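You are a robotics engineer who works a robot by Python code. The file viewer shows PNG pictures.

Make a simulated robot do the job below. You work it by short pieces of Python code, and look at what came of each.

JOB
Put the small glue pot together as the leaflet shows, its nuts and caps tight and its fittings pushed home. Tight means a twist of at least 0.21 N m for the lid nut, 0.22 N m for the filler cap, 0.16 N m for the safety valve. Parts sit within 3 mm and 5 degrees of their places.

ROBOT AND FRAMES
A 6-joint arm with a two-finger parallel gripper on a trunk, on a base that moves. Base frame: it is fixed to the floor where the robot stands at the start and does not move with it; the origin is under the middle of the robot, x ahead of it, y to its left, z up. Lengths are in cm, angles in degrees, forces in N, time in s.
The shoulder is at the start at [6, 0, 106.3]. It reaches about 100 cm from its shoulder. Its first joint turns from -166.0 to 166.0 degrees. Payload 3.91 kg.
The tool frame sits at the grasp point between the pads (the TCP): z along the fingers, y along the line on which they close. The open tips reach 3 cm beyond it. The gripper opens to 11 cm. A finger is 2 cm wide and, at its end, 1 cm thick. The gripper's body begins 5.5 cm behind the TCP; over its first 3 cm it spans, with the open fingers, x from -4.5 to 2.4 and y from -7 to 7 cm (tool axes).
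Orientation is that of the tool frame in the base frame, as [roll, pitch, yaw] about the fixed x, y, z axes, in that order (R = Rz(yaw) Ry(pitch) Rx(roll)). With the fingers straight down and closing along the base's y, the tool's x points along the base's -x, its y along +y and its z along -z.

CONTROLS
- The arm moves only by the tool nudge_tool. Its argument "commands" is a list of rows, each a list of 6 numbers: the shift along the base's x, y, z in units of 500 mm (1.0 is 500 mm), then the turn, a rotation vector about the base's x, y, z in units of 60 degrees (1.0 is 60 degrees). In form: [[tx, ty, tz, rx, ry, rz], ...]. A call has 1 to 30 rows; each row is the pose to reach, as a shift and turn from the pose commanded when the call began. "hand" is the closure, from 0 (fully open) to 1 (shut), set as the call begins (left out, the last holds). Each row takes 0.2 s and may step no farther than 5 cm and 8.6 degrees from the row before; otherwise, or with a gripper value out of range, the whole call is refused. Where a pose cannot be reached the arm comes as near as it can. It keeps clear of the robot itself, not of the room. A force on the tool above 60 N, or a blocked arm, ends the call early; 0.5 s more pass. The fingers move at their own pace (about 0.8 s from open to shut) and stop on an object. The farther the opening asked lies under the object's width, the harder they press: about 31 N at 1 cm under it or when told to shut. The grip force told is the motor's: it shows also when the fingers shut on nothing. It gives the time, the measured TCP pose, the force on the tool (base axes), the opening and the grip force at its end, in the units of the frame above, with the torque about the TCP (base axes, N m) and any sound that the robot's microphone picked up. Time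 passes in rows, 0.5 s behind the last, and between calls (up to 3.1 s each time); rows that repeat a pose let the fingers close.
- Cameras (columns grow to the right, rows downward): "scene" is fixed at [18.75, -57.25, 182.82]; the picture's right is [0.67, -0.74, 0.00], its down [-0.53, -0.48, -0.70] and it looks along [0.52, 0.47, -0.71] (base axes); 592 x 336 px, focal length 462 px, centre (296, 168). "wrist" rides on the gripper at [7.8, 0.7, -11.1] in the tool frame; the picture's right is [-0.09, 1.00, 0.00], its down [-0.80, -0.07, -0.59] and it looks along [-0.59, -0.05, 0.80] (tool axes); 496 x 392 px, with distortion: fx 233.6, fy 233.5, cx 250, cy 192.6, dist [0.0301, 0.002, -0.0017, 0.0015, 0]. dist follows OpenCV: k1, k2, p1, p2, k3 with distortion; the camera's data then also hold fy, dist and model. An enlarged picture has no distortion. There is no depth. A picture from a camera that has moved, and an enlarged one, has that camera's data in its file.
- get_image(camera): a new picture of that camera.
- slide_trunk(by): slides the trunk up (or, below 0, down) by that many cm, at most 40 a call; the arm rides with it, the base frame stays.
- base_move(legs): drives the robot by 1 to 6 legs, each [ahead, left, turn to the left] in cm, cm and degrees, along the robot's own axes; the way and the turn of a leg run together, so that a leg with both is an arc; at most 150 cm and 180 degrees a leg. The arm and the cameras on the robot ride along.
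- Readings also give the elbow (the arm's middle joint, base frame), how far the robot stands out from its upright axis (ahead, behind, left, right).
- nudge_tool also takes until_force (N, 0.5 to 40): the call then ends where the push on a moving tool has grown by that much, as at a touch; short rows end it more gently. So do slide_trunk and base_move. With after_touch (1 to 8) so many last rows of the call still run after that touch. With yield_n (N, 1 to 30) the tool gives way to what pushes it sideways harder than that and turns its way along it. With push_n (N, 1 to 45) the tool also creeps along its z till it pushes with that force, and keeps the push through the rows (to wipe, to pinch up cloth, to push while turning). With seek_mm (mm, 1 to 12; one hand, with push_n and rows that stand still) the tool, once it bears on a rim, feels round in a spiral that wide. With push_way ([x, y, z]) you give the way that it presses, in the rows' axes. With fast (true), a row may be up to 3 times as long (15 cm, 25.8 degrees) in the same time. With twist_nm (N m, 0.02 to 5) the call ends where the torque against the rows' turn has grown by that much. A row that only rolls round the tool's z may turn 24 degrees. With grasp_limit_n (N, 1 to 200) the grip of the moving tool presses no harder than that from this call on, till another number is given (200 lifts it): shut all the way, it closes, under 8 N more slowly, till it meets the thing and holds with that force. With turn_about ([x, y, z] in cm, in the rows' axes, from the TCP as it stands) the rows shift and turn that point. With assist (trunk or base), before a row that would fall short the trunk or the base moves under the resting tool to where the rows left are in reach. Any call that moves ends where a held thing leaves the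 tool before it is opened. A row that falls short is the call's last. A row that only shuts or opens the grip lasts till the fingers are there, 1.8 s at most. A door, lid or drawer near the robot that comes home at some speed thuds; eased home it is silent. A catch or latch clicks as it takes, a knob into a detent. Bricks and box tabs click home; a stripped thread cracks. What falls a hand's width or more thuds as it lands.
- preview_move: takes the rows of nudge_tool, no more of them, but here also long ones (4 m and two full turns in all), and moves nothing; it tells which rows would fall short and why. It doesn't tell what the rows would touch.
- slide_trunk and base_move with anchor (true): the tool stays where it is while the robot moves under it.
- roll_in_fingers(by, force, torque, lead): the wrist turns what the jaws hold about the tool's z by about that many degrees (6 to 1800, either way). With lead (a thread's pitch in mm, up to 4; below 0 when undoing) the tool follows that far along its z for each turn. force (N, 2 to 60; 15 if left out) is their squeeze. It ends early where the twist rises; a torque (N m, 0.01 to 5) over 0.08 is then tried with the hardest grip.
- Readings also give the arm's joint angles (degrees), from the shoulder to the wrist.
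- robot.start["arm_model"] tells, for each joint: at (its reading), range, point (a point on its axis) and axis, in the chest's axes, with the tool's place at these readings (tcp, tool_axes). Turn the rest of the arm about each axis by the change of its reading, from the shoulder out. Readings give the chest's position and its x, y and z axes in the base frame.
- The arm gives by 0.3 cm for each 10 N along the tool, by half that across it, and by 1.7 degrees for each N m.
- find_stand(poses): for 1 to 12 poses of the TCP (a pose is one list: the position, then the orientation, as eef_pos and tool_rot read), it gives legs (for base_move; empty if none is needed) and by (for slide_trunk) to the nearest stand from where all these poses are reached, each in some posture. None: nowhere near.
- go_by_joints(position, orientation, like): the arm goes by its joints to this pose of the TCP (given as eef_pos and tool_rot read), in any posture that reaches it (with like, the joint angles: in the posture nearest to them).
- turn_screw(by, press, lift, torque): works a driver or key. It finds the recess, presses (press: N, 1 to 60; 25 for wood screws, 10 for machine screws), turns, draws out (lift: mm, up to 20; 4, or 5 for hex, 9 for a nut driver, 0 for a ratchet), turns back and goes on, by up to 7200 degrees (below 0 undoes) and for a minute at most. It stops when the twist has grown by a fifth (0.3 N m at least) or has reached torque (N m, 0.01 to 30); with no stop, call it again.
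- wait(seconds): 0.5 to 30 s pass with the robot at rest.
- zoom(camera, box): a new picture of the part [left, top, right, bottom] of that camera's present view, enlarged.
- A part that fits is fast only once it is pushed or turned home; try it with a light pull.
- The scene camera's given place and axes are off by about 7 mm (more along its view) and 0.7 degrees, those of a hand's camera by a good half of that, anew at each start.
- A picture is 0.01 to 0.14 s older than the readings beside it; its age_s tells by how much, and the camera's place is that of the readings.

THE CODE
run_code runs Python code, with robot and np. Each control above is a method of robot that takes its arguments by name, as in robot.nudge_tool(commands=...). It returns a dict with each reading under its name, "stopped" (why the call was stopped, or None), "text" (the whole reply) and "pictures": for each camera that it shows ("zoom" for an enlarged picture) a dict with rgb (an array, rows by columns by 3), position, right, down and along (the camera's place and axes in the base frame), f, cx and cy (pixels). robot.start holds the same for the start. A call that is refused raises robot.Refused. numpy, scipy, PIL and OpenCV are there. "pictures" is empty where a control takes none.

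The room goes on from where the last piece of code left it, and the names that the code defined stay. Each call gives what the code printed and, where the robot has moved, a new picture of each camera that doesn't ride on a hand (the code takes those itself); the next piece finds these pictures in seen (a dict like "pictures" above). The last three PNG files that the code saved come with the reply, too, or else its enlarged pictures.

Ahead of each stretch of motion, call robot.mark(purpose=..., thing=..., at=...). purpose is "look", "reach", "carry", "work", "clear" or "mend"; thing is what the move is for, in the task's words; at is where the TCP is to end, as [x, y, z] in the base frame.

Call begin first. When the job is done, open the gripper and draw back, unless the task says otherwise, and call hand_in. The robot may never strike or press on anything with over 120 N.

Request:
begin()

```text
The code runs in /workdir/runs/start0.
time: 0.0
eef_pos: [17.96, -43.29, 110.93]
tool_rot: [179.9, 0.0, -180.0]
ft_force: [0.3, 0.1, 0.0]
moment: [0.01, -0.04, 0.02]
gripper_width: 11.02
grasp_force: 0.0
joint angles: [66.1, 22.6, 0.0, 86.5, 0.0, 70.9, -66.1]
elbow: [10.76, -10.77, 148.32]
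trunk travel left (down, up): [-47.8, 6.2]
robot x, y, heading: [-0.23, -0.29, -0.1]
stands out: [29.0, 28.0, 28.0, 50.3]
chest position: [0.08, -0.15, 106.3]
chest axes: [[1.0, 0.0, 0.0], [0.0, 1.0, 0.0013], [0.0, -0.0013, 1.0]]
at 0 s; pictures: scene
```

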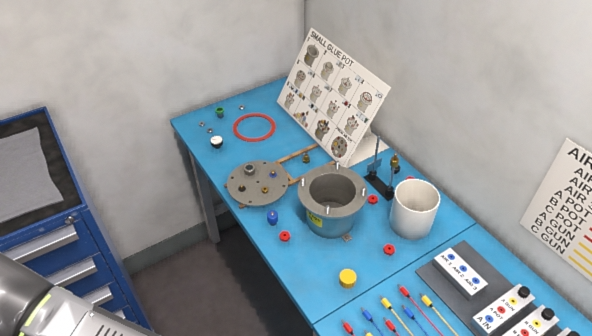

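```python
import json
print({k:v for k,v in robot.start.items() if k not in('pictures',)})
from PIL import Image
def save(p,name): Image.fromarray(p['rgb']).save(name)
for i,b in enumerate([[270,20,400,170],[190,95,330,215],[260,140,450,300]]):
    r=robot.zoom(camera='scene',box=b)
    p=r['pictures']['zoom']; print(p['rgb'].shape,{k:v for k,v in p.items() if k!='rgb'})
    save(p,f'z{i}.png')
```

```text
{'stopped': None, 'text': 'time: 0.0\neef_pos: [17.96, -43.29, 110.93]\ntool_rot: [179.9, 0.0, -180.0]\nft_force: [0.3, 0.1, 0.0]\nmoment: [0.01, -0.04, 0.02]\ngripper_width: 11.02\ngrasp_force: 0.0\njoint angles: [66.1, 22.6, 0.0, 86.5, 0.0, 70.9, -66.1]\nelbow: [10.76, -10.77, 148.32]\ntrunk travel left (down, up): [-47.8, 6.2]\nrobot x, y, heading: [-0.23, -0.29, -0.1]\nstands out: [29.0, 28.0, 28.0, 50.3]\nchest position: [0.08, -0.15, 106.3]\nchest axes: [[1.0, 0.0, 0.0], [0.0, 1.0, 0.0013], [0.0, -0.0013, 1.0]]', 'time': 0.0, 'eef_pos': [17.96, -43.29, 110.93], 'tool_rot': [179.9, 0.0, -180.0], 'ft_force': [0.3, 0.1, 0.0], 'moment': [0.01, -0.04, 0.02], 'gripper_width': 11.02, 'grasp_force': 0.0, 'joint angles': [66.1, 22.6, 0.0, 86.5, 0.0, 70.9, -66.1], 'elbow': [10.76, -10.77, 148.32], 'trunk travel left (down, up)': [-47.8, 6.2], 'robot x, y, heading': [-0.23, -0.29, -0.1], 'stands out': [29.0, 28.0, 28.0, 50.3], 'chest position': [0.08, -0.15, 106.3], 'chest axes': [[1.0, 0.0, 0.0], [0.0, 1.0, 0.0013], [0.0, -0.0013, 1.0]], 'arm_model': {'at': [66.11, 22.59, 0.0, 86.49, -0.01, 70.91, -66.1], 'range': [[-164.0, 164.0], [-84.0, 118.0], [0.0, 0.0], [2.0, 152.0], [-164.0, 164.0], [-115.0, 115.0], [-172.0, 172.0]], 'point': [[6.0, 0.11, -17.99], [6.0, 0.13, 0.01], [8.01, -4.38, 11.93], [10.83, -10.7, 41.65], [14.57, -19.17, 33.16], [17.99, -42.97, 25.19], [17.99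, -42.98, 18.19]], 'axis': [[0.0, -0.0013, -1.0], [0.9143, 0.405, -0.0005], [0.0, 0.0, 0.0], [0.9143, 0.405, -0.0005], [0.3827, -0.8645, -0.3258], [0.9143, 0.405, -0.0007], [-0.0001, -0.0015, -1.0]], 'slides': [False, False, False, False, False, False, False], 'tcp': [17.99, -43.0, 4.69], 'tool_axes': [[-1.0, 0.0001, 0.0001], [0.0001, 1.0, -0.0015], [-0.0001, -0.0015, -1.0]]}}
(336, 592, 3) {'position': array([ 18.75, -57.25, 182.82]), 'right': array([ 0.6702, -0.7422,  0.    ]), 'down': array([-0.5302, -0.4787, -0.6998]), 'along': array([ 0.5194,  0.469 , -0.7143]), 'f': 1033.9, 'cx': 208.6, 'cy': 331.5, 'age_s': 0.081}
(336, 592, 3) {'position': array([ 18.75, -57.25, 182.82]), 'right': array([ 0.6702, -0.7422,  0.    ]), 'down': array([-0.5302, -0.4787, -0.6998]), 'along': array([ 0.5194,  0.469 , -0.7143]), 'f': 1292.4, 'cx': 396.8, 'cy': 204.4, 'age_s': 0.081}
(336, 592, 3) {'position': array([ 18.75, -57.25, 182.82]), 'right': array([ 0.6702, -0.7422,  0.    ]), 'down': array([-0.5302, -0.4787, -0.6998]), 'along': array([ 0.5194,  0.469 , -0.7143]), 'f': 969.3, 'cx': 172.1, 'cy': 58.8, 'age_s': 0.081}
at 0 s; pictures: z0.png, z1.png, z2.png
```

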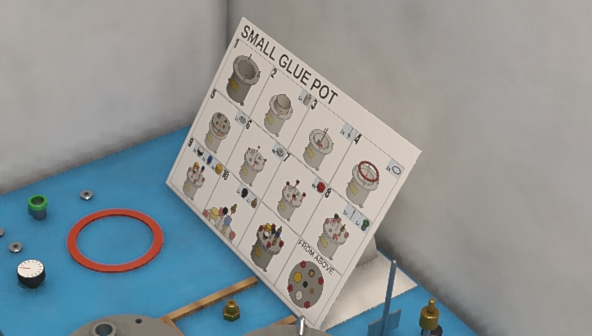

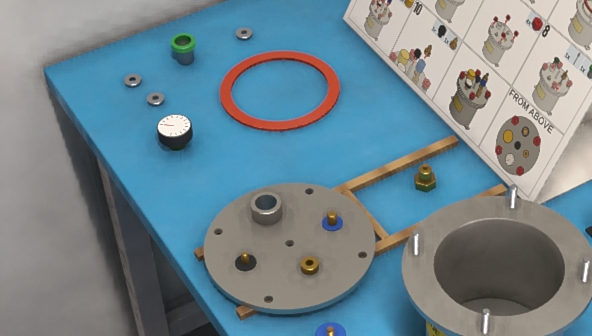

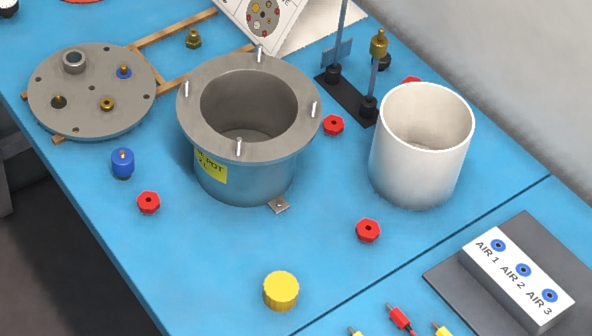

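```python
import cv2
def zoom(cam,b):
    return robot.zoom(camera=cam,box=b)['pictures']['zoom']
def mosaic(box,cam='scene',W=592,H=336,S=6):
    l,t,r,b=box
    w,h=W/S,H/S
    out=np.zeros((int((b-t)*S),int((r-l)*S),3),np.uint8)
    f0=462;cx0,cy0=296,168
    y=t
    while y<b:
        x=l
        while x<r:
            p=zoom(cam,[x,y,x+w,y+h])
            s=p['f']/f0
            # output px (U,V): scene u = l+U/S
            M=np.array([[s/S,0,(l-cx0)*s+p['cx']],[0,s/S,(t-cy0)*s+p['cy']]])
            im=cv2.warpAffine(p['rgb'],M,out.shape[1::-1],flags=cv2.WARP_INVERSE_MAP|cv2.INTER_CUBIC)
            m=cv2.warpAffine(np.full(p['rgb'].shape[:2],255,np.uint8),M,out.shape[1::-1],flags=cv2.WARP_INVERSE_MAP|cv2.INTER_NEAREST)
            m=cv2.erode(m,np.ones((5,5),np.uint8))>0
            out[m]=im[m]
            x+=w-4
        y+=h-4
    return out
L=mosaic([270,20,400,175])
Image.fromarray(L).save('leaf.png')
def zc(u,v,f=1033.9,cx=208.6,cy=331.5):
    return [((u-cx)/f*462+296-270)*6,((v-cy)/f*462+168-20)*6]
src=np.float32([zc(243,16),zc(421,152),zc(323,329),zc(166,183)])
Hm=cv2.getPerspectiveTransform(src,np.float32([[20,20],[1420,20],[1420,1120],[20,1120]]))
Lw=cv2.warpPerspective(L,Hm,(1440,1140),flags=cv2.INTER_CUBIC)
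Image.fromarray(Lw).save('leafw.png')
```

```text
at 0 s; pictures: leaf.png, leafw.png
```

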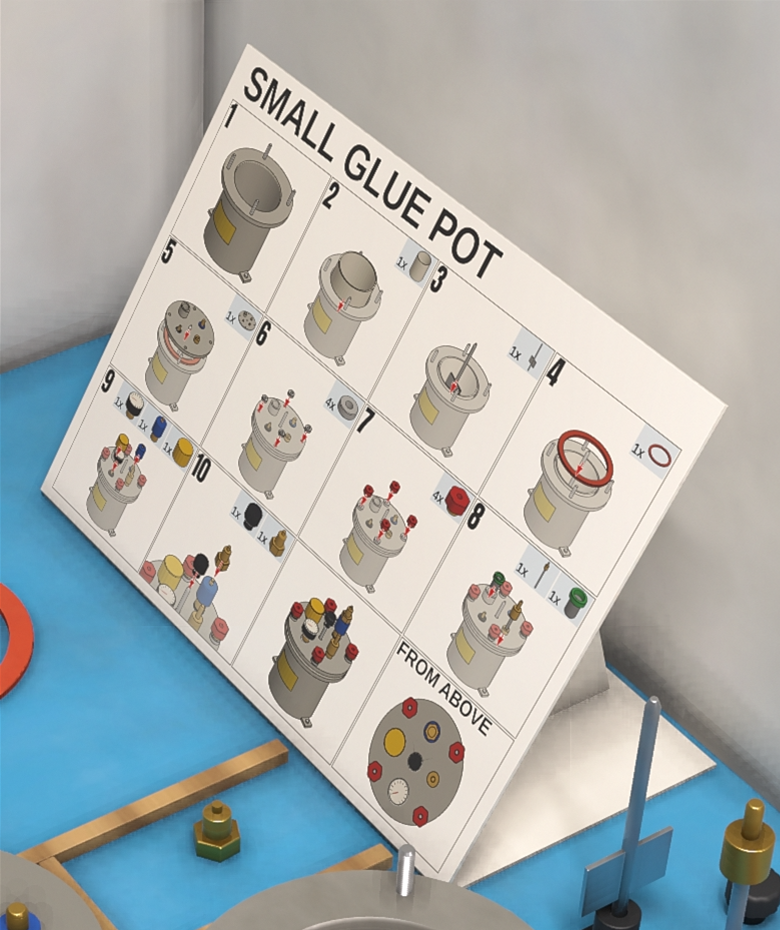

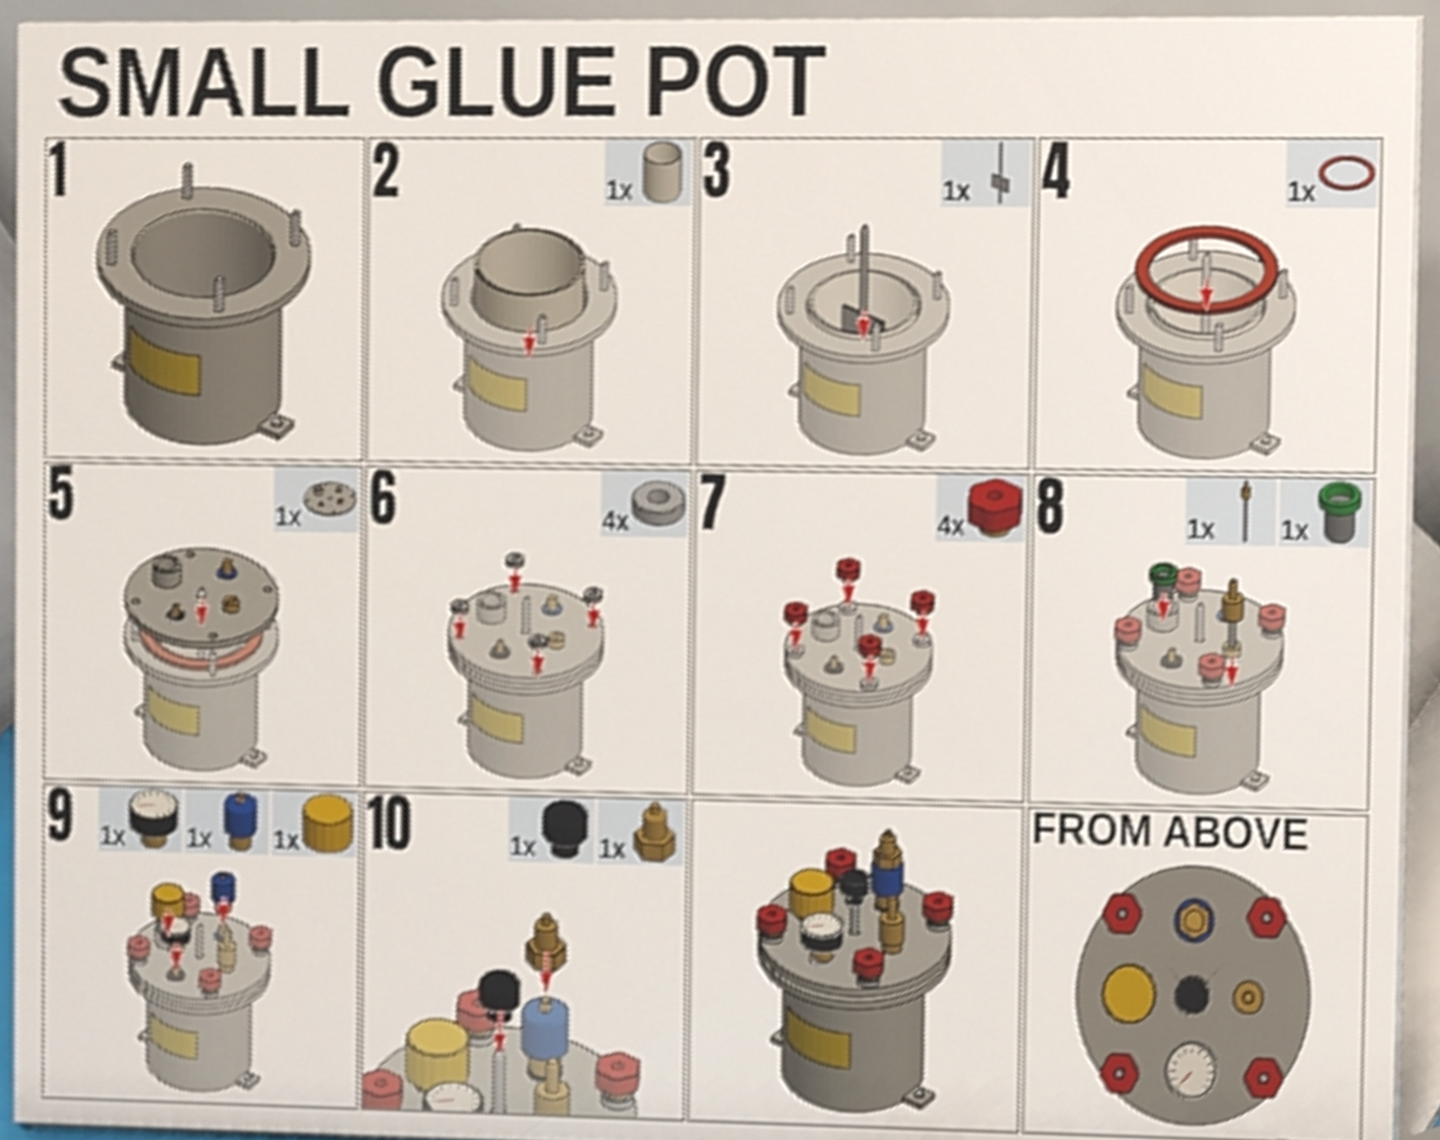

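```python
A=mosaic([165,90,335,235]); Image.fromarray(A).save('A.png')
B=mosaic([255,125,455,300]); Image.fromarray(B).save('B.png')
Image.fromarray(cv2.resize(zoom('scene',[0,0,592,336])['rgb'],None,fx=2,fy=2)).save('C.png')
```

```text
Traceback (most recent call last):
  File "code3", line 2, in <module>
    B=mosaic([255,125,455,300]); Image.fromarray(B).save('B.png')
  File "code2", line 13, in mosaic
    p=zoom(cam,[x,y,x+w,y+h])
  File "code2", line 3, in zoom
    return robot.zoom(camera=cam,box=b)['pictures']['zoom']
           ~~~~~~~~~~^^^^^^^^^^^^^^^^^^
Refused: 337.0 is not a number from 0 to 336
at 0 s; pictures: A.png
```

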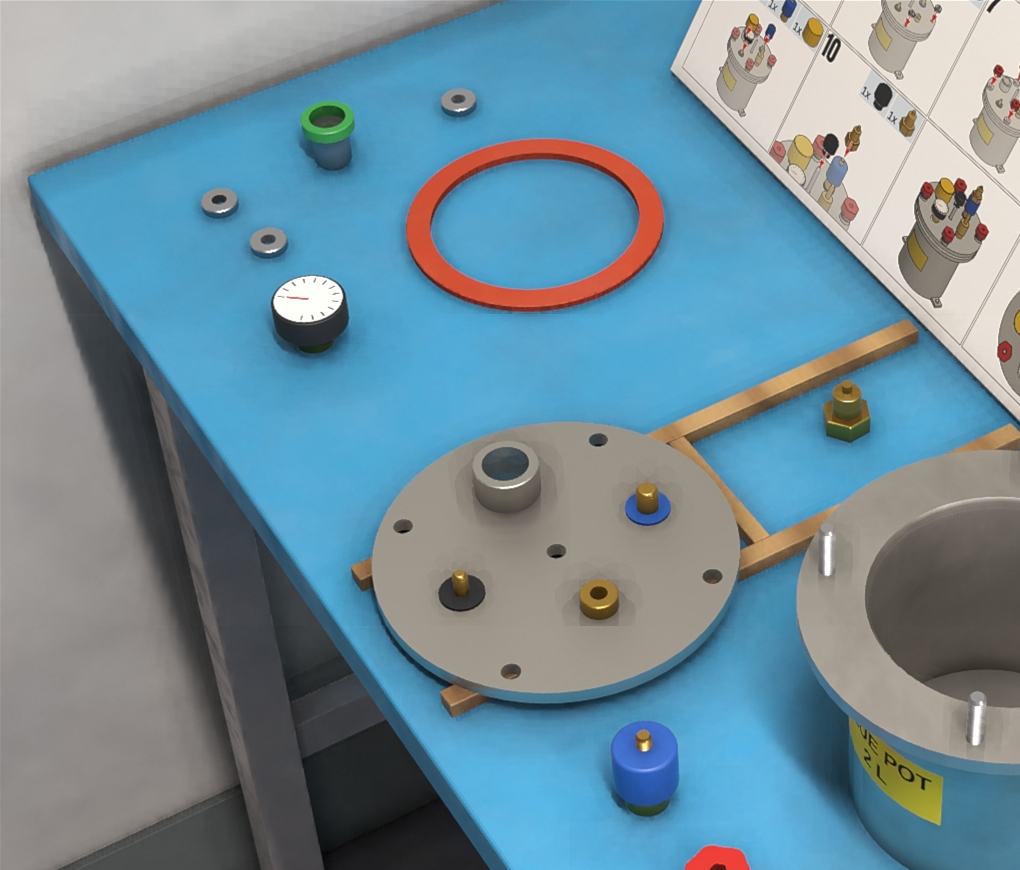

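```python
B=mosaic([255,125,455,280]); Image.fromarray(B).save('B.png')
B2=mosaic([255,225,455,325]); Image.fromarray(B2).save('B2.png')
```

```text
at 0 s; pictures: B.png, B2.png
```

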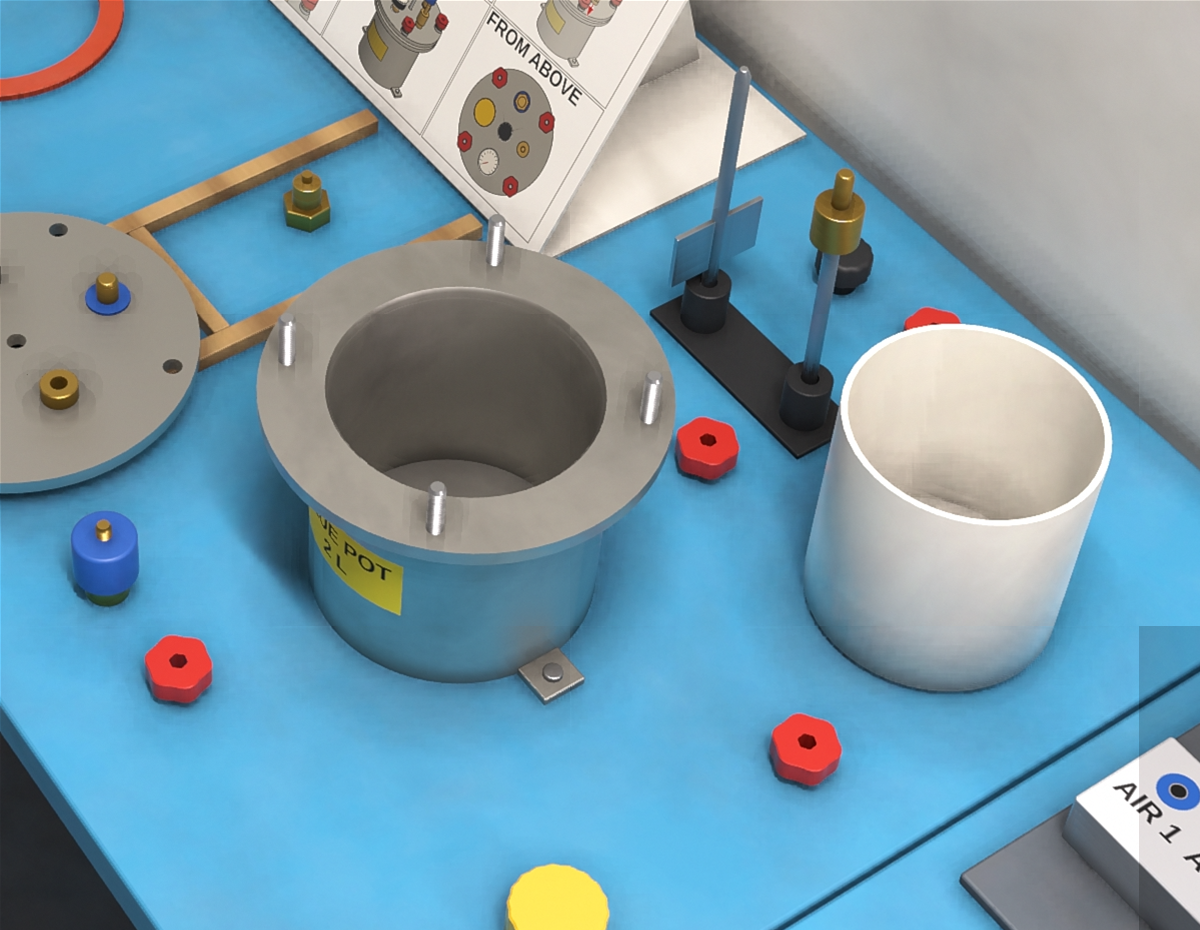

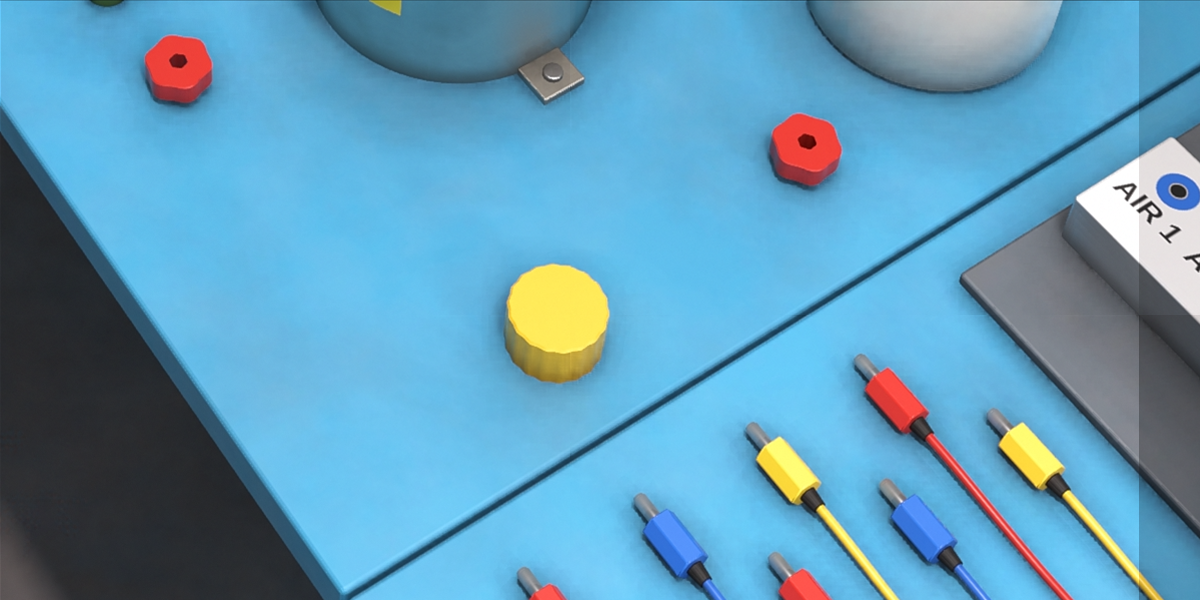

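```python
r=robot.get_image(camera='wrist')
print(r['text'])
W0=r['pictures']['wrist']; print({k:v for k,v in W0.items() if k!='rgb'})
Image.fromarray(cv2.resize(W0['rgb'],None,fx=2,fy=2,interpolation=cv2.INTER_CUBIC)).save('w0.png')
S0=robot.start['pictures']['scene']; print({k:v for k,v in S0.items() if k!='rgb'})
def ray(p,u,v):
    if 'dist' in p and p['dist'] is not None and np.any(p['dist']):
        K=np.array([[p['f'],0,p['cx']],[0,p.get('fy',p['f']),p['cy']],[0,0,1]])
        x,y=cv2.undistortPoints(np.array([[[u,v]]],float),K,np.array(p['dist'],float))[0,0]
    else: x,y=(u-p['cx'])/p['f'],(v-p['cy'])/p.get('fy',p['f'])
    d=np.array(p['along'])+x*np.array(p['right'])+y*np.array(p['down'])
    return np.array(p['position'],float),d/np.linalg.norm(d)
def onz(p,u,v,z):
    o,d=ray(p,u,v); return o+d*(z-o[2])/d[2]
for z in (75,85,95):
    print(z,[onz(S0,*q,z).round(1) for q in [(170,120),(312,324),(331,222),(258,185),(415,225)]])
```

```text
taken
{'position': array([ 10.27, -42.53, 122.15]), 'right': array([0.089 , 0.996 , 0.0016]), 'down': array([ 0.801 , -0.0725,  0.5943]), 'along': array([ 0.592 , -0.0516, -0.8043]), 'f': 233.6, 'cx': 250.0, 'cy': 192.6, 'fy': 233.5, 'dist': array([ 0.0301,  0.002 , -0.0017,  0.0015,  0.    ]), 'model': 'radial', 'age_s': 0.053}
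{'position': array([ 18.75, -57.25, 182.82]), 'right': array([ 0.6702, -0.7422,  0.    ]), 'down': array([-0.5302, -0.4787, -0.6998]), 'along': array([ 0.5194,  0.469 , -0.7143]), 'f': 461.6, 'cx': 296.0, 'cy': 168.0, 'age_s': 0.081}
75 [array([84.6, 64. , 75. ]), array([ 60. , -25.3,  75. ]), array([87.6, -8.9, 75. ]), array([83.5, 17.4, 75. ]), array([103.1, -27.8,  75. ])]
85 [array([78.5, 52.7, 85. ]), array([ 56.1, -28.3,  85. ]), array([ 81.2, -13.4,  85. ]), array([77.5, 10.5, 85. ]), array([ 95.3, -30.6,  85. ])]
95 [array([72.4, 41.5, 95. ]), array([ 52.3, -31.2,  95. ]), array([ 74.8, -17.9,  95. ]), array([71.5,  3.6, 95. ]), array([ 87.5, -33.3,  95. ])]
at 0 s; pictures: w0.png
```

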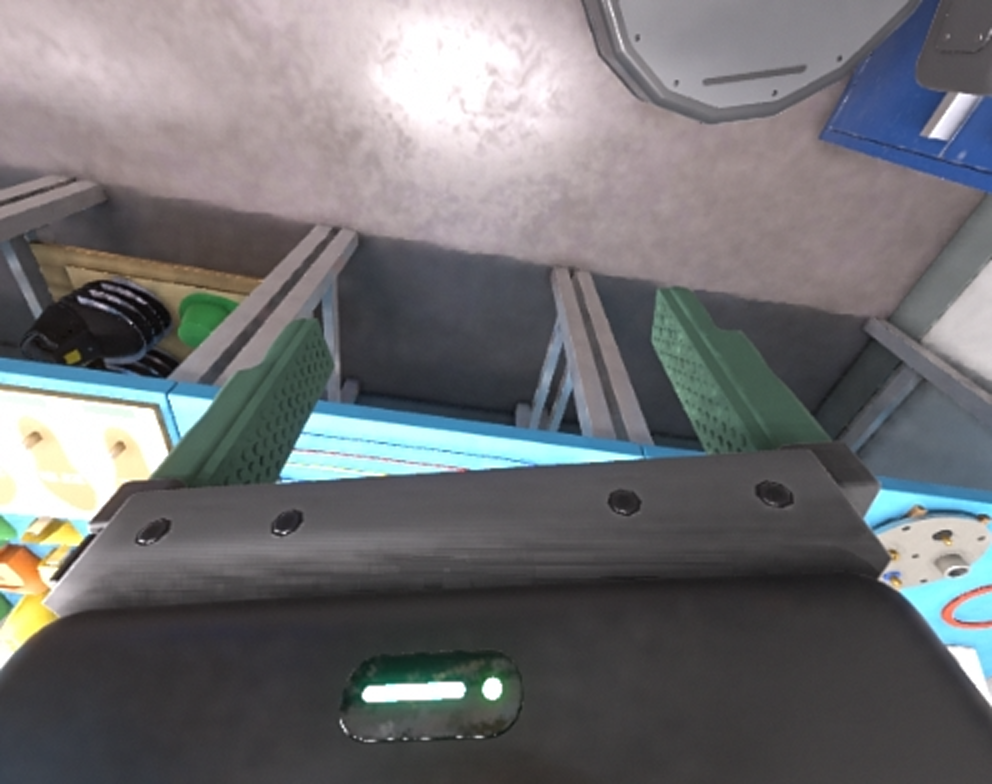

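```python
Z=zoom('wrist',[416,235,496,325]); print({k:v for k,v in Z.items() if k!='rgb'},Z['rgb'].shape)
Image.fromarray(cv2.resize(Z['rgb'],None,fx=2,fy=2,interpolation=cv2.INTER_CUBIC)).save('w0.png')
```

```text
{'position': array([ 10.27, -42.53, 122.15]), 'right': array([0.089 , 0.996 , 0.0016]), 'down': array([ 0.801 , -0.0725,  0.5943]), 'along': array([ 0.592 , -0.0516, -0.8043]), 'f': 1027.7, 'cx': -618.5, 'cy': -181.9, 'age_s': 0.053} (388, 496, 3)
at 0 s; pictures: w0.png
```

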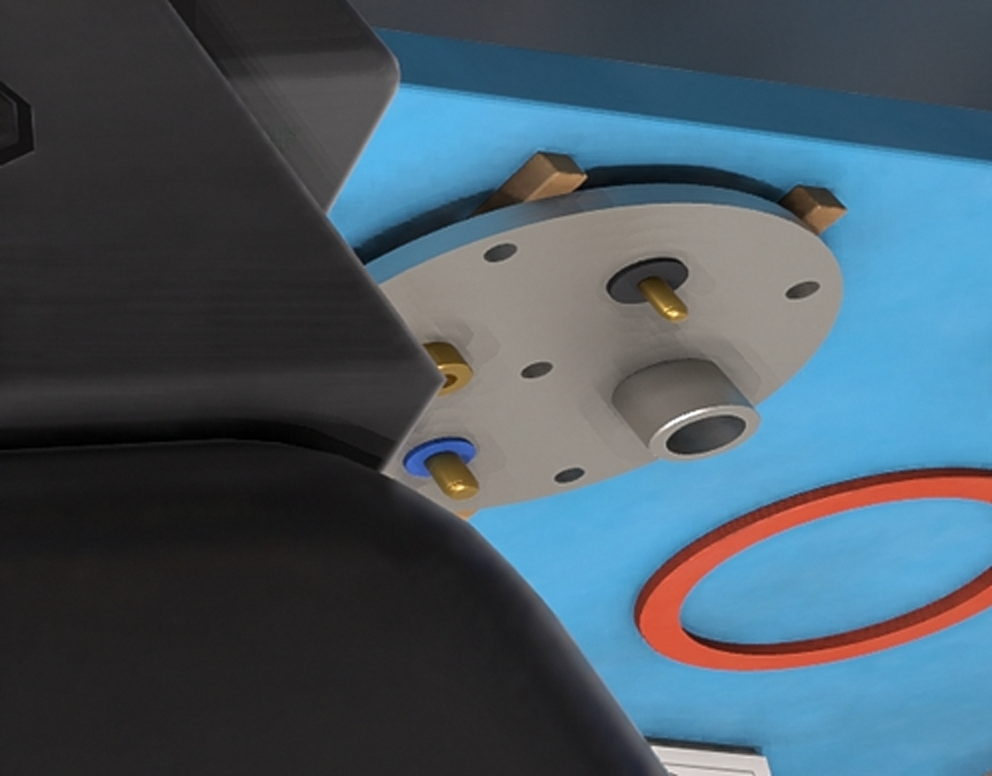

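```python
def mcam(box,S=6):
    c={k:S0[k] for k in('position','right','down','along')}
    c.update(f=462*S,cx=(296-box[0])*S,cy=(168-box[1])*S); return c
cA=mcam([165,90]); cB=mcam([255,125]); cB2=mcam([255,225])
def tri(rays):
    M=np.zeros((3,3));b=np.zeros(3)
    for o,d in rays:
        P=np.eye(3)-np.outer(d,d);M+=P;b+=P@o
    x=np.linalg.solve(M,b)
    return x,[round(float(np.linalg.norm((np.eye(3)-np.outer(d,d))@(x-o))),2) for o,d in rays]
for a,w in [((556,551),(537,370)),((403,526),(802,290)),((511,671),(500,252)),((598,440),(569,475)),((506,463),(706,433))]:
    x,e=tri([ray(cA,*a),ray(Z,w[0]/2,w[1]/2)]);print(x.round(2),e)
```

```text
[83.15 17.08 77.06] [0.07, 0.07]
[78.99 24.37 77.07] [0.16, 0.16]
[76.04 13.08 76.85] [0.08, 0.08]
[90.34 21.14 77.15] [0.07, 0.07]
[84.57 22.18 79.05] [0.15, 0.15]
at 0 s; pictures: none, as the robot has not moved
```

```python
T=75.0
def P(c,u,v,z,name=''):
    x=onz(c,u,v,z); print(name,x.round(2)); return x
def size(c,u1,v1,u2,v2,z): return round(float(np.linalg.norm(onz(c,u1,v1,z)-onz(c,u2,v2,z))),2)
def height(c,top,bot,zb):
    b=onz(c,*bot,zb); o,d=ray(c,*top)
    x,e=tri([(o,d),(b,np.array([0,0,1.]))]); return x.round(2),e
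P(cA,30,177,T,'corner');P(cB2,345,595,T,'corner r');P(cB2,1200,72,T,'seam');P(cA,520,0,T,'left edge')
P(cB,1200,475,T,'back edge');P(cB,720,40,T,'back edge')
for n,u,v,z in [('wash',219,200,.5),('wash',268,240,.5),('wash',458,99,.5),('strainer',328,116,3.5),('gauge',309,298,3.5),('gasket',535,222,.4),('valve',847,415,1),('reg',644,742,4.5)]:
    P(cA,u,v,T+z,n)
print('wash d',size(cA,201,200,238,200,T),'strainer',size(cA,302,116,355,116,T+3),'gauge',size(cA,272,298,347,298,T+3),'gasket',size(cA,406,224,664,220,T),size(cA,431,224,640,220,T),'lid',size(cA,372,556,741,556,77),'reg',size(cA,611,765,679,765,T+3),'valve',size(cA,823,420,871,420,T))
for n,u,v,z in [('nut',178,661,2),('nut',807,742,2),('nut',708,440,2),('nut',932,325,2),('knob',845,262,2),('tab',552,672,.5),('sock1',707,285,3),('sock2',808,377,3)]:
    P(cB,u,v,T+z,n)
P(cB2,557,308,T+3,'cap');print('cap',size(cB2,506,310,609,310,T+3),'nut',size(cB,769,742,842,742,T+2))
# pot
for z in (83,85,87,89):
    s=[onz(cB,*q,z) for q in [(288,362),(495,263),(650,421),(436,532)]]
    print(z,np.mean(s,0).round(2),[x[:2].round(1) for x in s],size(cB,257,395,675,395,z),size(cB,326,390,606,390,z))
print('pot bottom', onz(cB,455,683,T),size(cB,313,585,595,585,T))
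for z in (84,86,88): print('liner',onz(cB,976,423,z),size(cB,841,415,1112,432,z))
print('liner bottom',onz(cB,935,597,T),size(cB,805,585,1060,610,T))
print('stirrer top',height(cB,(744,69),(703,320),T),'tube top',height(cB,(845,171),(804,416),T))
print('leaflet',onz(cA,671,72,T),onz(cB,535,258,T),onz(cB,806,134,T))
print('rails',[onz(cA,*q,T+1).round(1) for q in [(357,568),(912,325),(448,695),(1015,428)]])
```

```text
corner [84.75 64.17 75.  ]
corner r [ 60.04 -25.42  75.  ]
seam [107.09 -38.54  75.  ]
left edge [117.25  55.07  75.  ]
back edge [118.08 -32.56  75.  ]
back edge [129.26   4.85  75.  ]
wash [90.71 53.46 75.5 ]
wash [90.29 48.49 75.5 ]
wash [106.98  49.97  75.5 ]
strainer [98.14 51.57 78.5 ]
gauge [86.59 40.03 78.5 ]
gasket [102.05  38.06  75.4 ]
valve [101.7   13.13  76.  ]
reg [75.81  3.37 79.5 ]
wash d 2.23 strainer 3.2 gauge 4.22 gasket 15.37 12.45 lid 19.13 reg 3.26 valve 2.66
nut [73.98 -3.1  77.  ]
nut [ 89.9  -27.49  77.  ]
nut [101.75 -13.56  77.  ]
nut [116.06 -17.63  77.  ]
knob [116.9 -11.7  77. ]
tab [ 86.14 -15.89  75.5 ]
sock1 [109.7  -7.7  78. ]
sock2 [107.82 -15.29  78.  ]
cap [ 74.87 -24.62  78.  ]
cap 4.43 nut 3.33
83 [91.8  -5.63 83.  ] [array([87.4,  2. ]), array([99.5, -1.2]), array([ 96.2, -13.3]), array([ 84.1, -10. ])] 20.1 13.49
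85 [90.33 -6.66 85.  ] [array([86.1,  0.8]), array([97.9, -2.4]), array([ 94.6, -14.2]), array([ 82.8, -11. ])] 19.7 13.22
87 [88.87 -7.7  87.  ] [array([84.7, -0.3]), array([96.2, -3.5]), array([ 93.1, -15.1]), array([ 81.5, -11.9])] 19.29 12.95
89 [87.41 -8.73 89.  ] [array([83.3, -1.5]), array([94.6, -4.6]), array([ 91.5, -15.9]), array([ 80.2, -12.8])] 18.89 12.68
pot bottom [ 82.87582554 -12.67716616  75.        ] 13.77
liner [105.59342156 -25.21664648  84.        ] 12.63
liner [103.83581335 -25.86496369  86.        ] 12.37
liner [102.07820514 -26.5132809   88.        ] 12.12
liner bottom [102.47686162 -26.78921532  75.        ] 12.23
stirrer top (array([110.01,  -7.58,  92.85]), [0.05, 0.05]) tube top (array([107.85, -15.21,  92.34]), [0.28, 0.28])
leaflet [118.32287726  42.46997026  75.        ] [107.69779335   1.86315845  75.        ] [125.86207518  -3.50158782  75.        ]
rails [array([76. , 24.6, 76. ]), array([109.7,  15.2,  76. ]), array([73.3, 14.8, 76. ]), array([107.1,   5.6,  76. ])]
at 0 s; pictures: none, as the robot has not moved
```

```python
th=np.radians(-15.5); U=np.array([np.cos(th),np.sin(th),0]); V=np.array([-np.sin(th),np.cos(th),0])
def uv(x): x=np.array(x,float); return np.array([x[:2]@U[:2],x[:2]@V[:2]]).round(1)
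for n,q in [('leg r1',(560,268)),('leg r2',(585,272)),('leg l',(875,318)),('cab corner',(820,138)),('cab',(992,192)),('cab2',(880,45))]:
    x=onz(W0,q[0]/2,q[1]/2,0);print(n,x.round(1),uv(x))
for z in (10,20,30):
    print(z,[onz(W0,q[0]/2,q[1]/2,z).round(1) for q in [(712,122),(640,100),(598,50),(790,108),(860,65)]])
Z2=zoom('wrist',[280,0,496,130]); Image.fromarray(cv2.resize(Z2['rgb'],None,fx=2,fy=2,interpolation=cv2.INTER_CUBIC)).save('w0.png')
Z3=zoom('scene',[0,100,300,336]); Image.fromarray(cv2.resize(Z3['rgb'],None,fx=2,fy=2,interpolation=cv2.INTER_CUBIC)).save('w1.png')
poses=[[116,-17.6,79,180,0,165],[116.9,-11.7,79,180,0,165],[107,50,78,180,0,165],[90.7,53.5,78,180,0,165],[74.9,-24.6,79,180,0,165],[110,-7.6,100,180,0,165],[88.9,-7.7,112,180,0,165],[74,-3,79,180,0,165]]
print(robot.find_stand(poses=poses)['text'])
```

```text
leg r1 [ 62.  -30.5   0. ] [ 67.9 -12.8]
leg r2 [ 63.8 -23.7   0. ] [67.8 -5.8]
leg l [86.1 59.4  0. ] [67.1 80.2]
cab corner [36.6 29.   0. ] [27.5 37.7]
cab [53.3 73.   0. ] [31.8 84.6]
cab2 [20.5 35.3  0. ] [10.3 39.5]
10 [array([29. ,  0.2, 10. ]), array([ 23.6, -15. ,  10. ]), array([ 14.6, -23.9,  10. ]), array([28.2, 15.4, 10. ]), array([22.4, 26.5, 10. ])]
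20 [array([27.3, -3.6, 20. ]), array([ 22.4, -17.5,  20. ]), array([ 14.2, -25.5,  20. ]), array([26.6, 10.2, 20. ]), array([21.3, 20.3, 20. ])]
30 [array([25.7, -7.4, 30. ]), array([ 21.2, -19.9,  30. ]), array([ 13.8, -27.2,  30. ]), array([25.,  5., 30.]), array([20.2, 14.2, 30. ])]
legs: [[67.5, 22.5, 0.0]]
by: -20.0
at 0 s; pictures: scene, w0.png, w1.png
```

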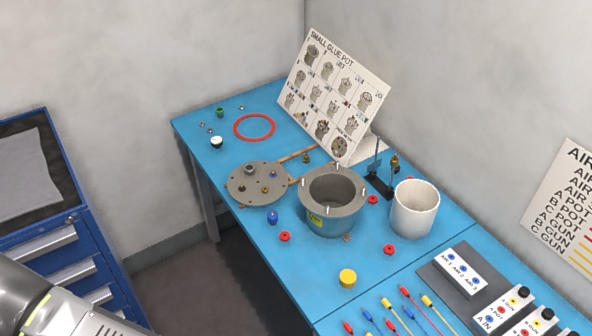

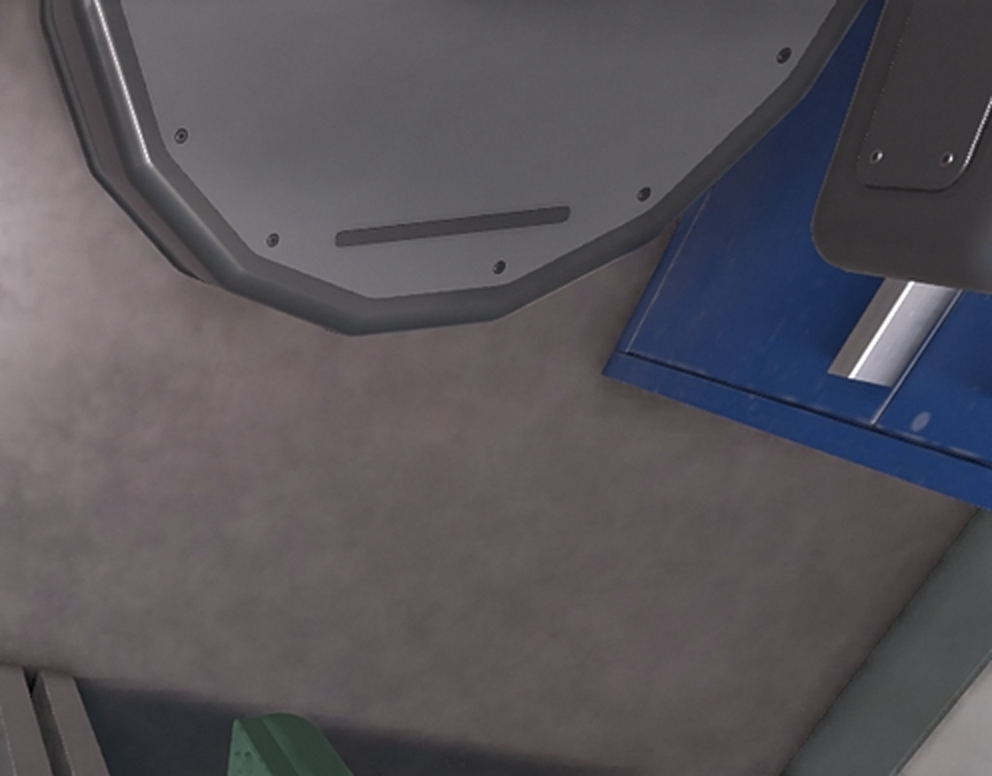

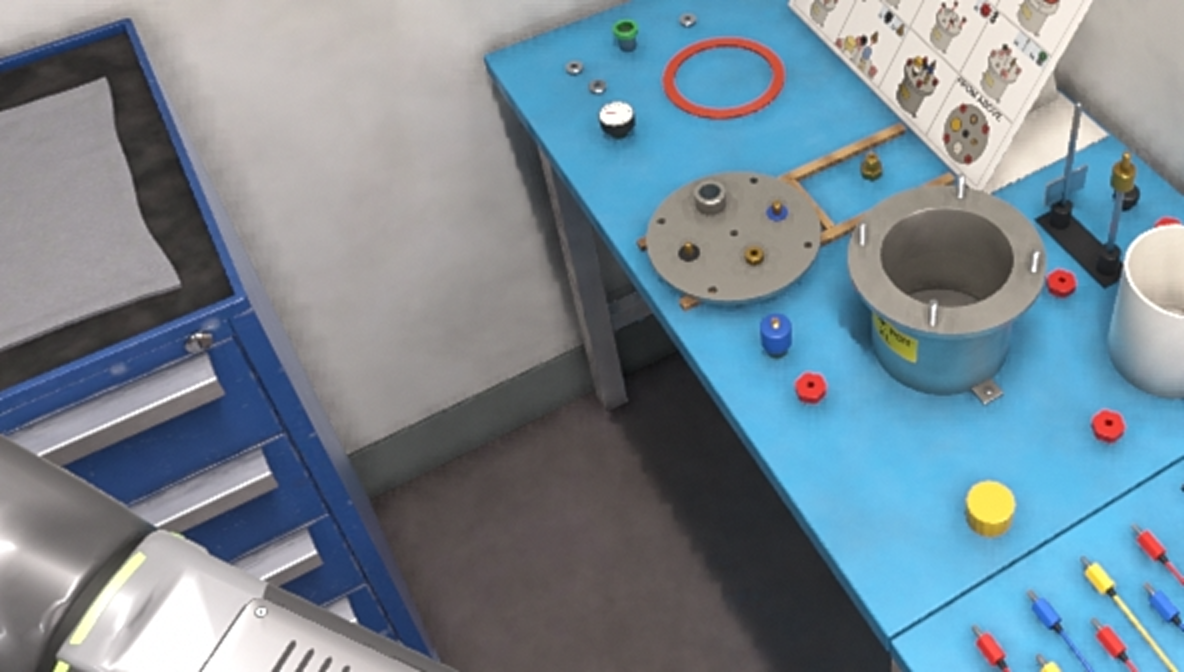

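```python
from scipy.spatial.transform import Rotation as Rot
p0=np.array(robot.start['eef_pos'])
for zz in (86,78):
  for R in (65,70,74,76,78,80):
    a=np.radians(-40); tgt=np.array([5.8+R*np.cos(a),-0.2+R*np.sin(a),zz])
    r=robot.preview_move(commands=[list((tgt-p0)/50)+[0,0,0]]); print(zz,R,r['text'][:250].replace('\n',' | '))
# cabinet
c0=onz(W0,410,69,0)
print('cab floor',c0, uv(c0))
o,d=ray(Z3,243/2,300/2); print(tri([(o,d),(c0,np.array([0,0,1.]))]))
for z in (90,95,100): print(z,[ (uv(onz(Z3,a/2,b/2,z))) for a,b in [(243,300),(130,20),(0,392)]])
Z4=zoom('wrist',[255,115,345,235]); Image.fromarray(cv2.resize(Z4['rgb'],None,fx=2,fy=2,interpolation=cv2.INTER_CUBIC)).save('w0.png')
```

```text
86 65 every row is in reach
86 70 every row is in reach
86 74 every row is in reach
86 76 every row is in reach
86 78 every row is in reach
86 80 would fall short: row 1 (row 1: joint 3 at its end (1 is at the shoulder); short by 1.1 cm and 0.0 degrees; no clear posture reaches the last pose from here; it does with the base 10.0 cm ahead and 0.0 to the left; it does with the tool turned by [0.
78 65 every row is in reach
78 70 every row is in reach
78 74 every row is in reach
78 76 every row is in reach
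78 78 every row is in reach
78 80 would fall short: row 1 (row 1: joint 3 at its end (1 is at the shoulder); short by 1.4 cm and 0.0 degrees; no clear posture reaches the last pose from here; it does with the base 10.0 cm ahead and 0.0 to the left; it does with the tool turned by [0.
cab floor [36.59644414 29.00362738  0.        ] [27.5 37.7]
(array([37.21383556, 28.86661132, 96.61555094]), [0.63, 0.63])
90 [array([28.4, 44.5]), array([28.6, 93.3]), array([ 8. , 45.3])]
95 [array([28.7, 39.4]), array([28.8, 85.6]), array([ 9.4, 40.2])]
100 [array([29. , 34.3]), array([29.1, 77.8]), array([10.7, 35. ])]
at 0 s; pictures: scene, w0.png
```

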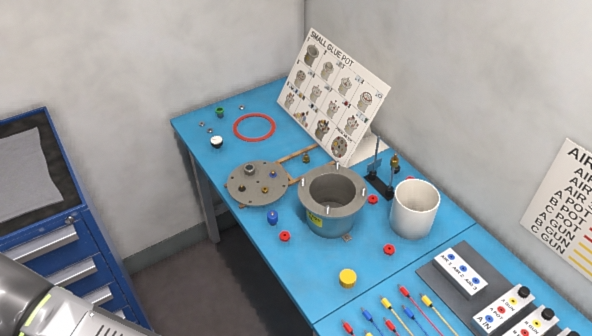

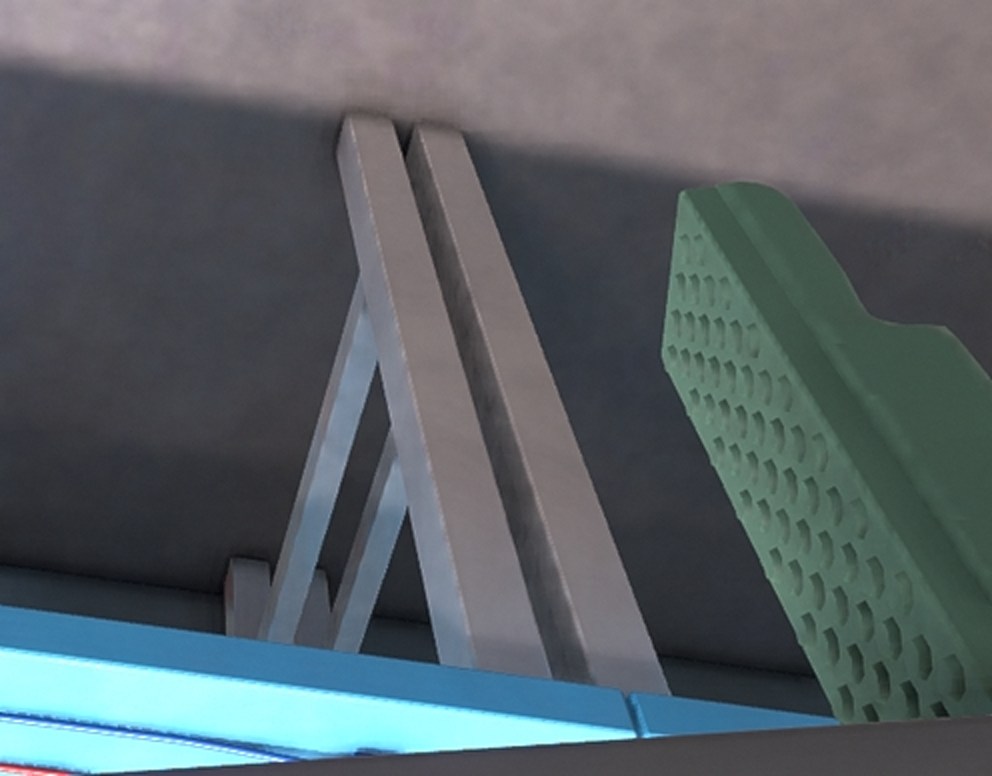

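```python
x=onz(Z4,462/2,133/2,0);print('leg corner',x,uv(x))
def onv(p,u,v,vv):
    o,d=ray(p,u,v); x=o+d*(vv-o@V)/(d@V); return uv(x),round(x[2],1)
print('handle',onv(Z2,890/2,385/2,37.7),onv(Z2,830/2,375/2,35),onv(Z3,111,197,35))
def B2W(u,v,z=0): return u*U+v*V+np.array([0,0,z])
last=dict(robot.start)
def show(r):
    global last
    if 'eef_pos' in r: last=r
    print('t',r.get('time'),'pos',r.get('eef_pos'),'rot',r.get('tool_rot'),'F',r.get('ft_force'),'M',r.get('moment'),'w',r.get('gripper_width'),'g',r.get('grasp_force'),'j',r.get('joint angles'),'stop',r.get('stopped'))
    known=('time:','eef_pos:','tool_rot:','ft_force:','moment:','gripper_width:','grasp_force:','joint angles:','elbow:','trunk travel','robot x, y','stands out','chest ')
    for l in r['text'].split('\n'):
        if not l.startswith(known): print('   >',l)
    return r
def leg_to(tgt,head):
    x,y,h=last['robot x, y, heading']; t=np.radians(head-h)
    D=np.array(tgt[:2])-[x,y]; a=-np.radians(h)-t/2
    D=np.array([[np.cos(a),-np.sin(a)],[np.sin(a),np.cos(a)]])@D
    if abs(t)>1e-6: D*=t/(2*np.sin(t/2))
    return [float(D[0]),float(D[1]),float(head-h)]
lg=leg_to(B2W(28,2),25);print(lg)
robot.mark(purpose='reach',thing='liner',at=[75,-28,111])
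r=show(robot.base_move(legs=[lg])); print(r['robot x, y, heading'],uv(r['robot x, y, heading']),r['stands out'])
W1=robot.get_image(camera='wrist')['pictures']['wrist']
def up(p,name,k=2): Image.fromarray(cv2.resize(p['rgb'],None,fx=k,fy=k,interpolation=cv2.INTER_CUBIC)).save(name)
up(W1,'w0.png')
```

```text
leg corner [ 63.66722055 -22.50956919   0.        ] [67.4 -4.7]
handle (array([22.9, 37.7]), np.float64(33.3)) (array([23.1, 35. ]), np.float64(30.7)) (array([24.1, 35. ]), np.float64(89.9))
[26.1672487902808, -11.212761151155128, 25.1]
t 2.3 pos [62.44, -37.04, 110.89] rot [180.0, 0.0, -155.2] F [1.0, 0.2, -0.2] M [0.01, 0.03, 0.0] w 11.02 g 0.2 j [66.1, 22.7, 0.0, 86.5, 0.0, 70.9, -66.1] stop None
[28.23, -5.47, 24.7] [28.7  2.3] [29.0, 28.0, 28.0, 50.3]
at 2 s; pictures: scene, w0.png
```

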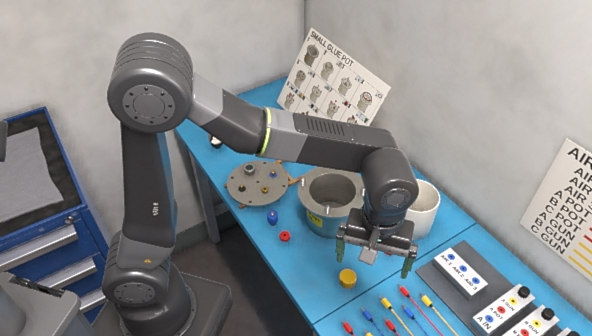

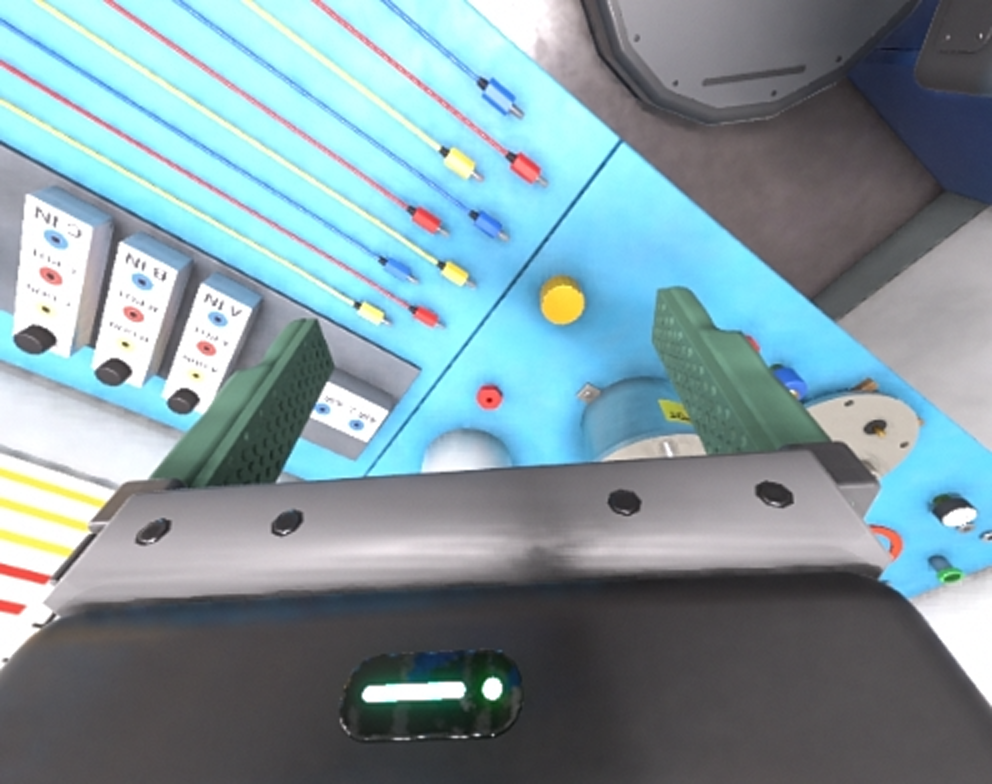

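```python
import time
for z in (78,82,86): print('chest corner',z,uv(onz(seen['scene'],232,291,z)),uv(onz(W1,918/2,80/2,z)))
print('cab corner',uv(onz(W1,848/2,76/2,0)), 'bench corner',uv(onz(W1,620/2,141/2,T)))
for a,w in [((cB,807,742),(489,397)),((cB,552,672),(589,392)),((cB2,345,595),(620,141)),((cB2,557,308),(564,305))]:
    x,e=tri([ray(*a),ray(W1,w[0]/2,w[1]/2)]);print(x.round(2),e)
t0=time.time()
for i in range(3): Zt=zoom('wrist',[230,130,330,210])
print(time.time()-t0,{k:v for k,v in Zt.items() if k!='rgb'})
up(Zt,'w0.png')
```

```text
chest corner 78 [51.5  8.5] [47.9  4.9]
chest corner 82 [50.8  6.3] [49.4  2.3]
chest corner 86 [50.1  4.1] [50.8 -0.2]
cab corner [27.4 42.2] bench corner [ 63.7 -10.2]
[ 89.11 -28.25  77.19] [0.82, 0.82]
[ 91.46 -12.29  65.94] [0.58, 0.58]
[ 58.31 -27.38  79.47] [0.62, 0.62]
[ 70.49 -27.67  85.99] [0.54, 0.54]
1.5301604270935059 {'position': array([ 55.25, -39.53, 122.  ]), 'right': array([-0.3383,  0.9411,  0.0022]), 'down': array([0.7581, 0.2711, 0.5931]), 'along': array([ 0.5576,  0.2022, -0.8051]), 'f': 1135.3, 'cx': 103.1, 'cy': 303.4, 'age_s': 0.05}
at 2 s; pictures: w0.png
```

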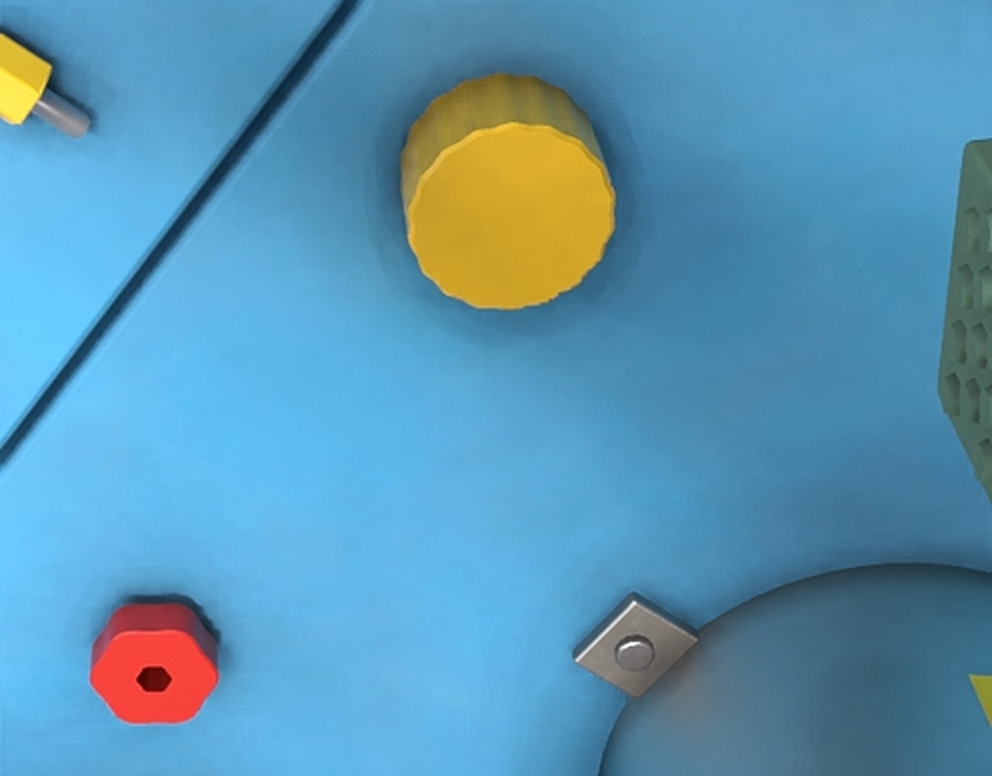

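```python
def pose(r=None):
    r=r or last
    return np.array(r['eef_pos'],float),Rot.from_euler('xyz',r['tool_rot'],degrees=True)
PICS={}
def keep(name,p):
    p=dict(p); p['tcp'],p['R']=pose(); p['w']=last['gripper_width']; PICS[name]=p; return p
keep('W1',W1);keep('Zt',Zt)
lg=leg_to(B2W(39.7,8.7),last['robot x, y, heading'][2]);print(lg)
r=show(robot.base_move(legs=[lg])); print(r['robot x, y, heading'],uv(r['robot x, y, heading']),r['stands out'])
W2=keep('W2',robot.get_image(camera='wrist')['pictures']['wrist'])
up(W2,'w0.png')
```

```text
[12.576731262106202, -2.2137175290438864, 0.0]
t 3.9 pos [74.56, -33.94, 110.75] rot [180.0, 0.0, -155.2] F [0.3, -0.2, 0.0] M [0.02, 0.02, -0.02] w 11.02 g 0.0 j [66.1, 22.6, 0.0, 86.5, 0.0, 70.9, -66.1] stop None
[39.85, -2.16, 25.0] [39.   8.6] [29.0, 28.0, 28.0, 50.3]
at 4 s; pictures: scene, w0.png
```

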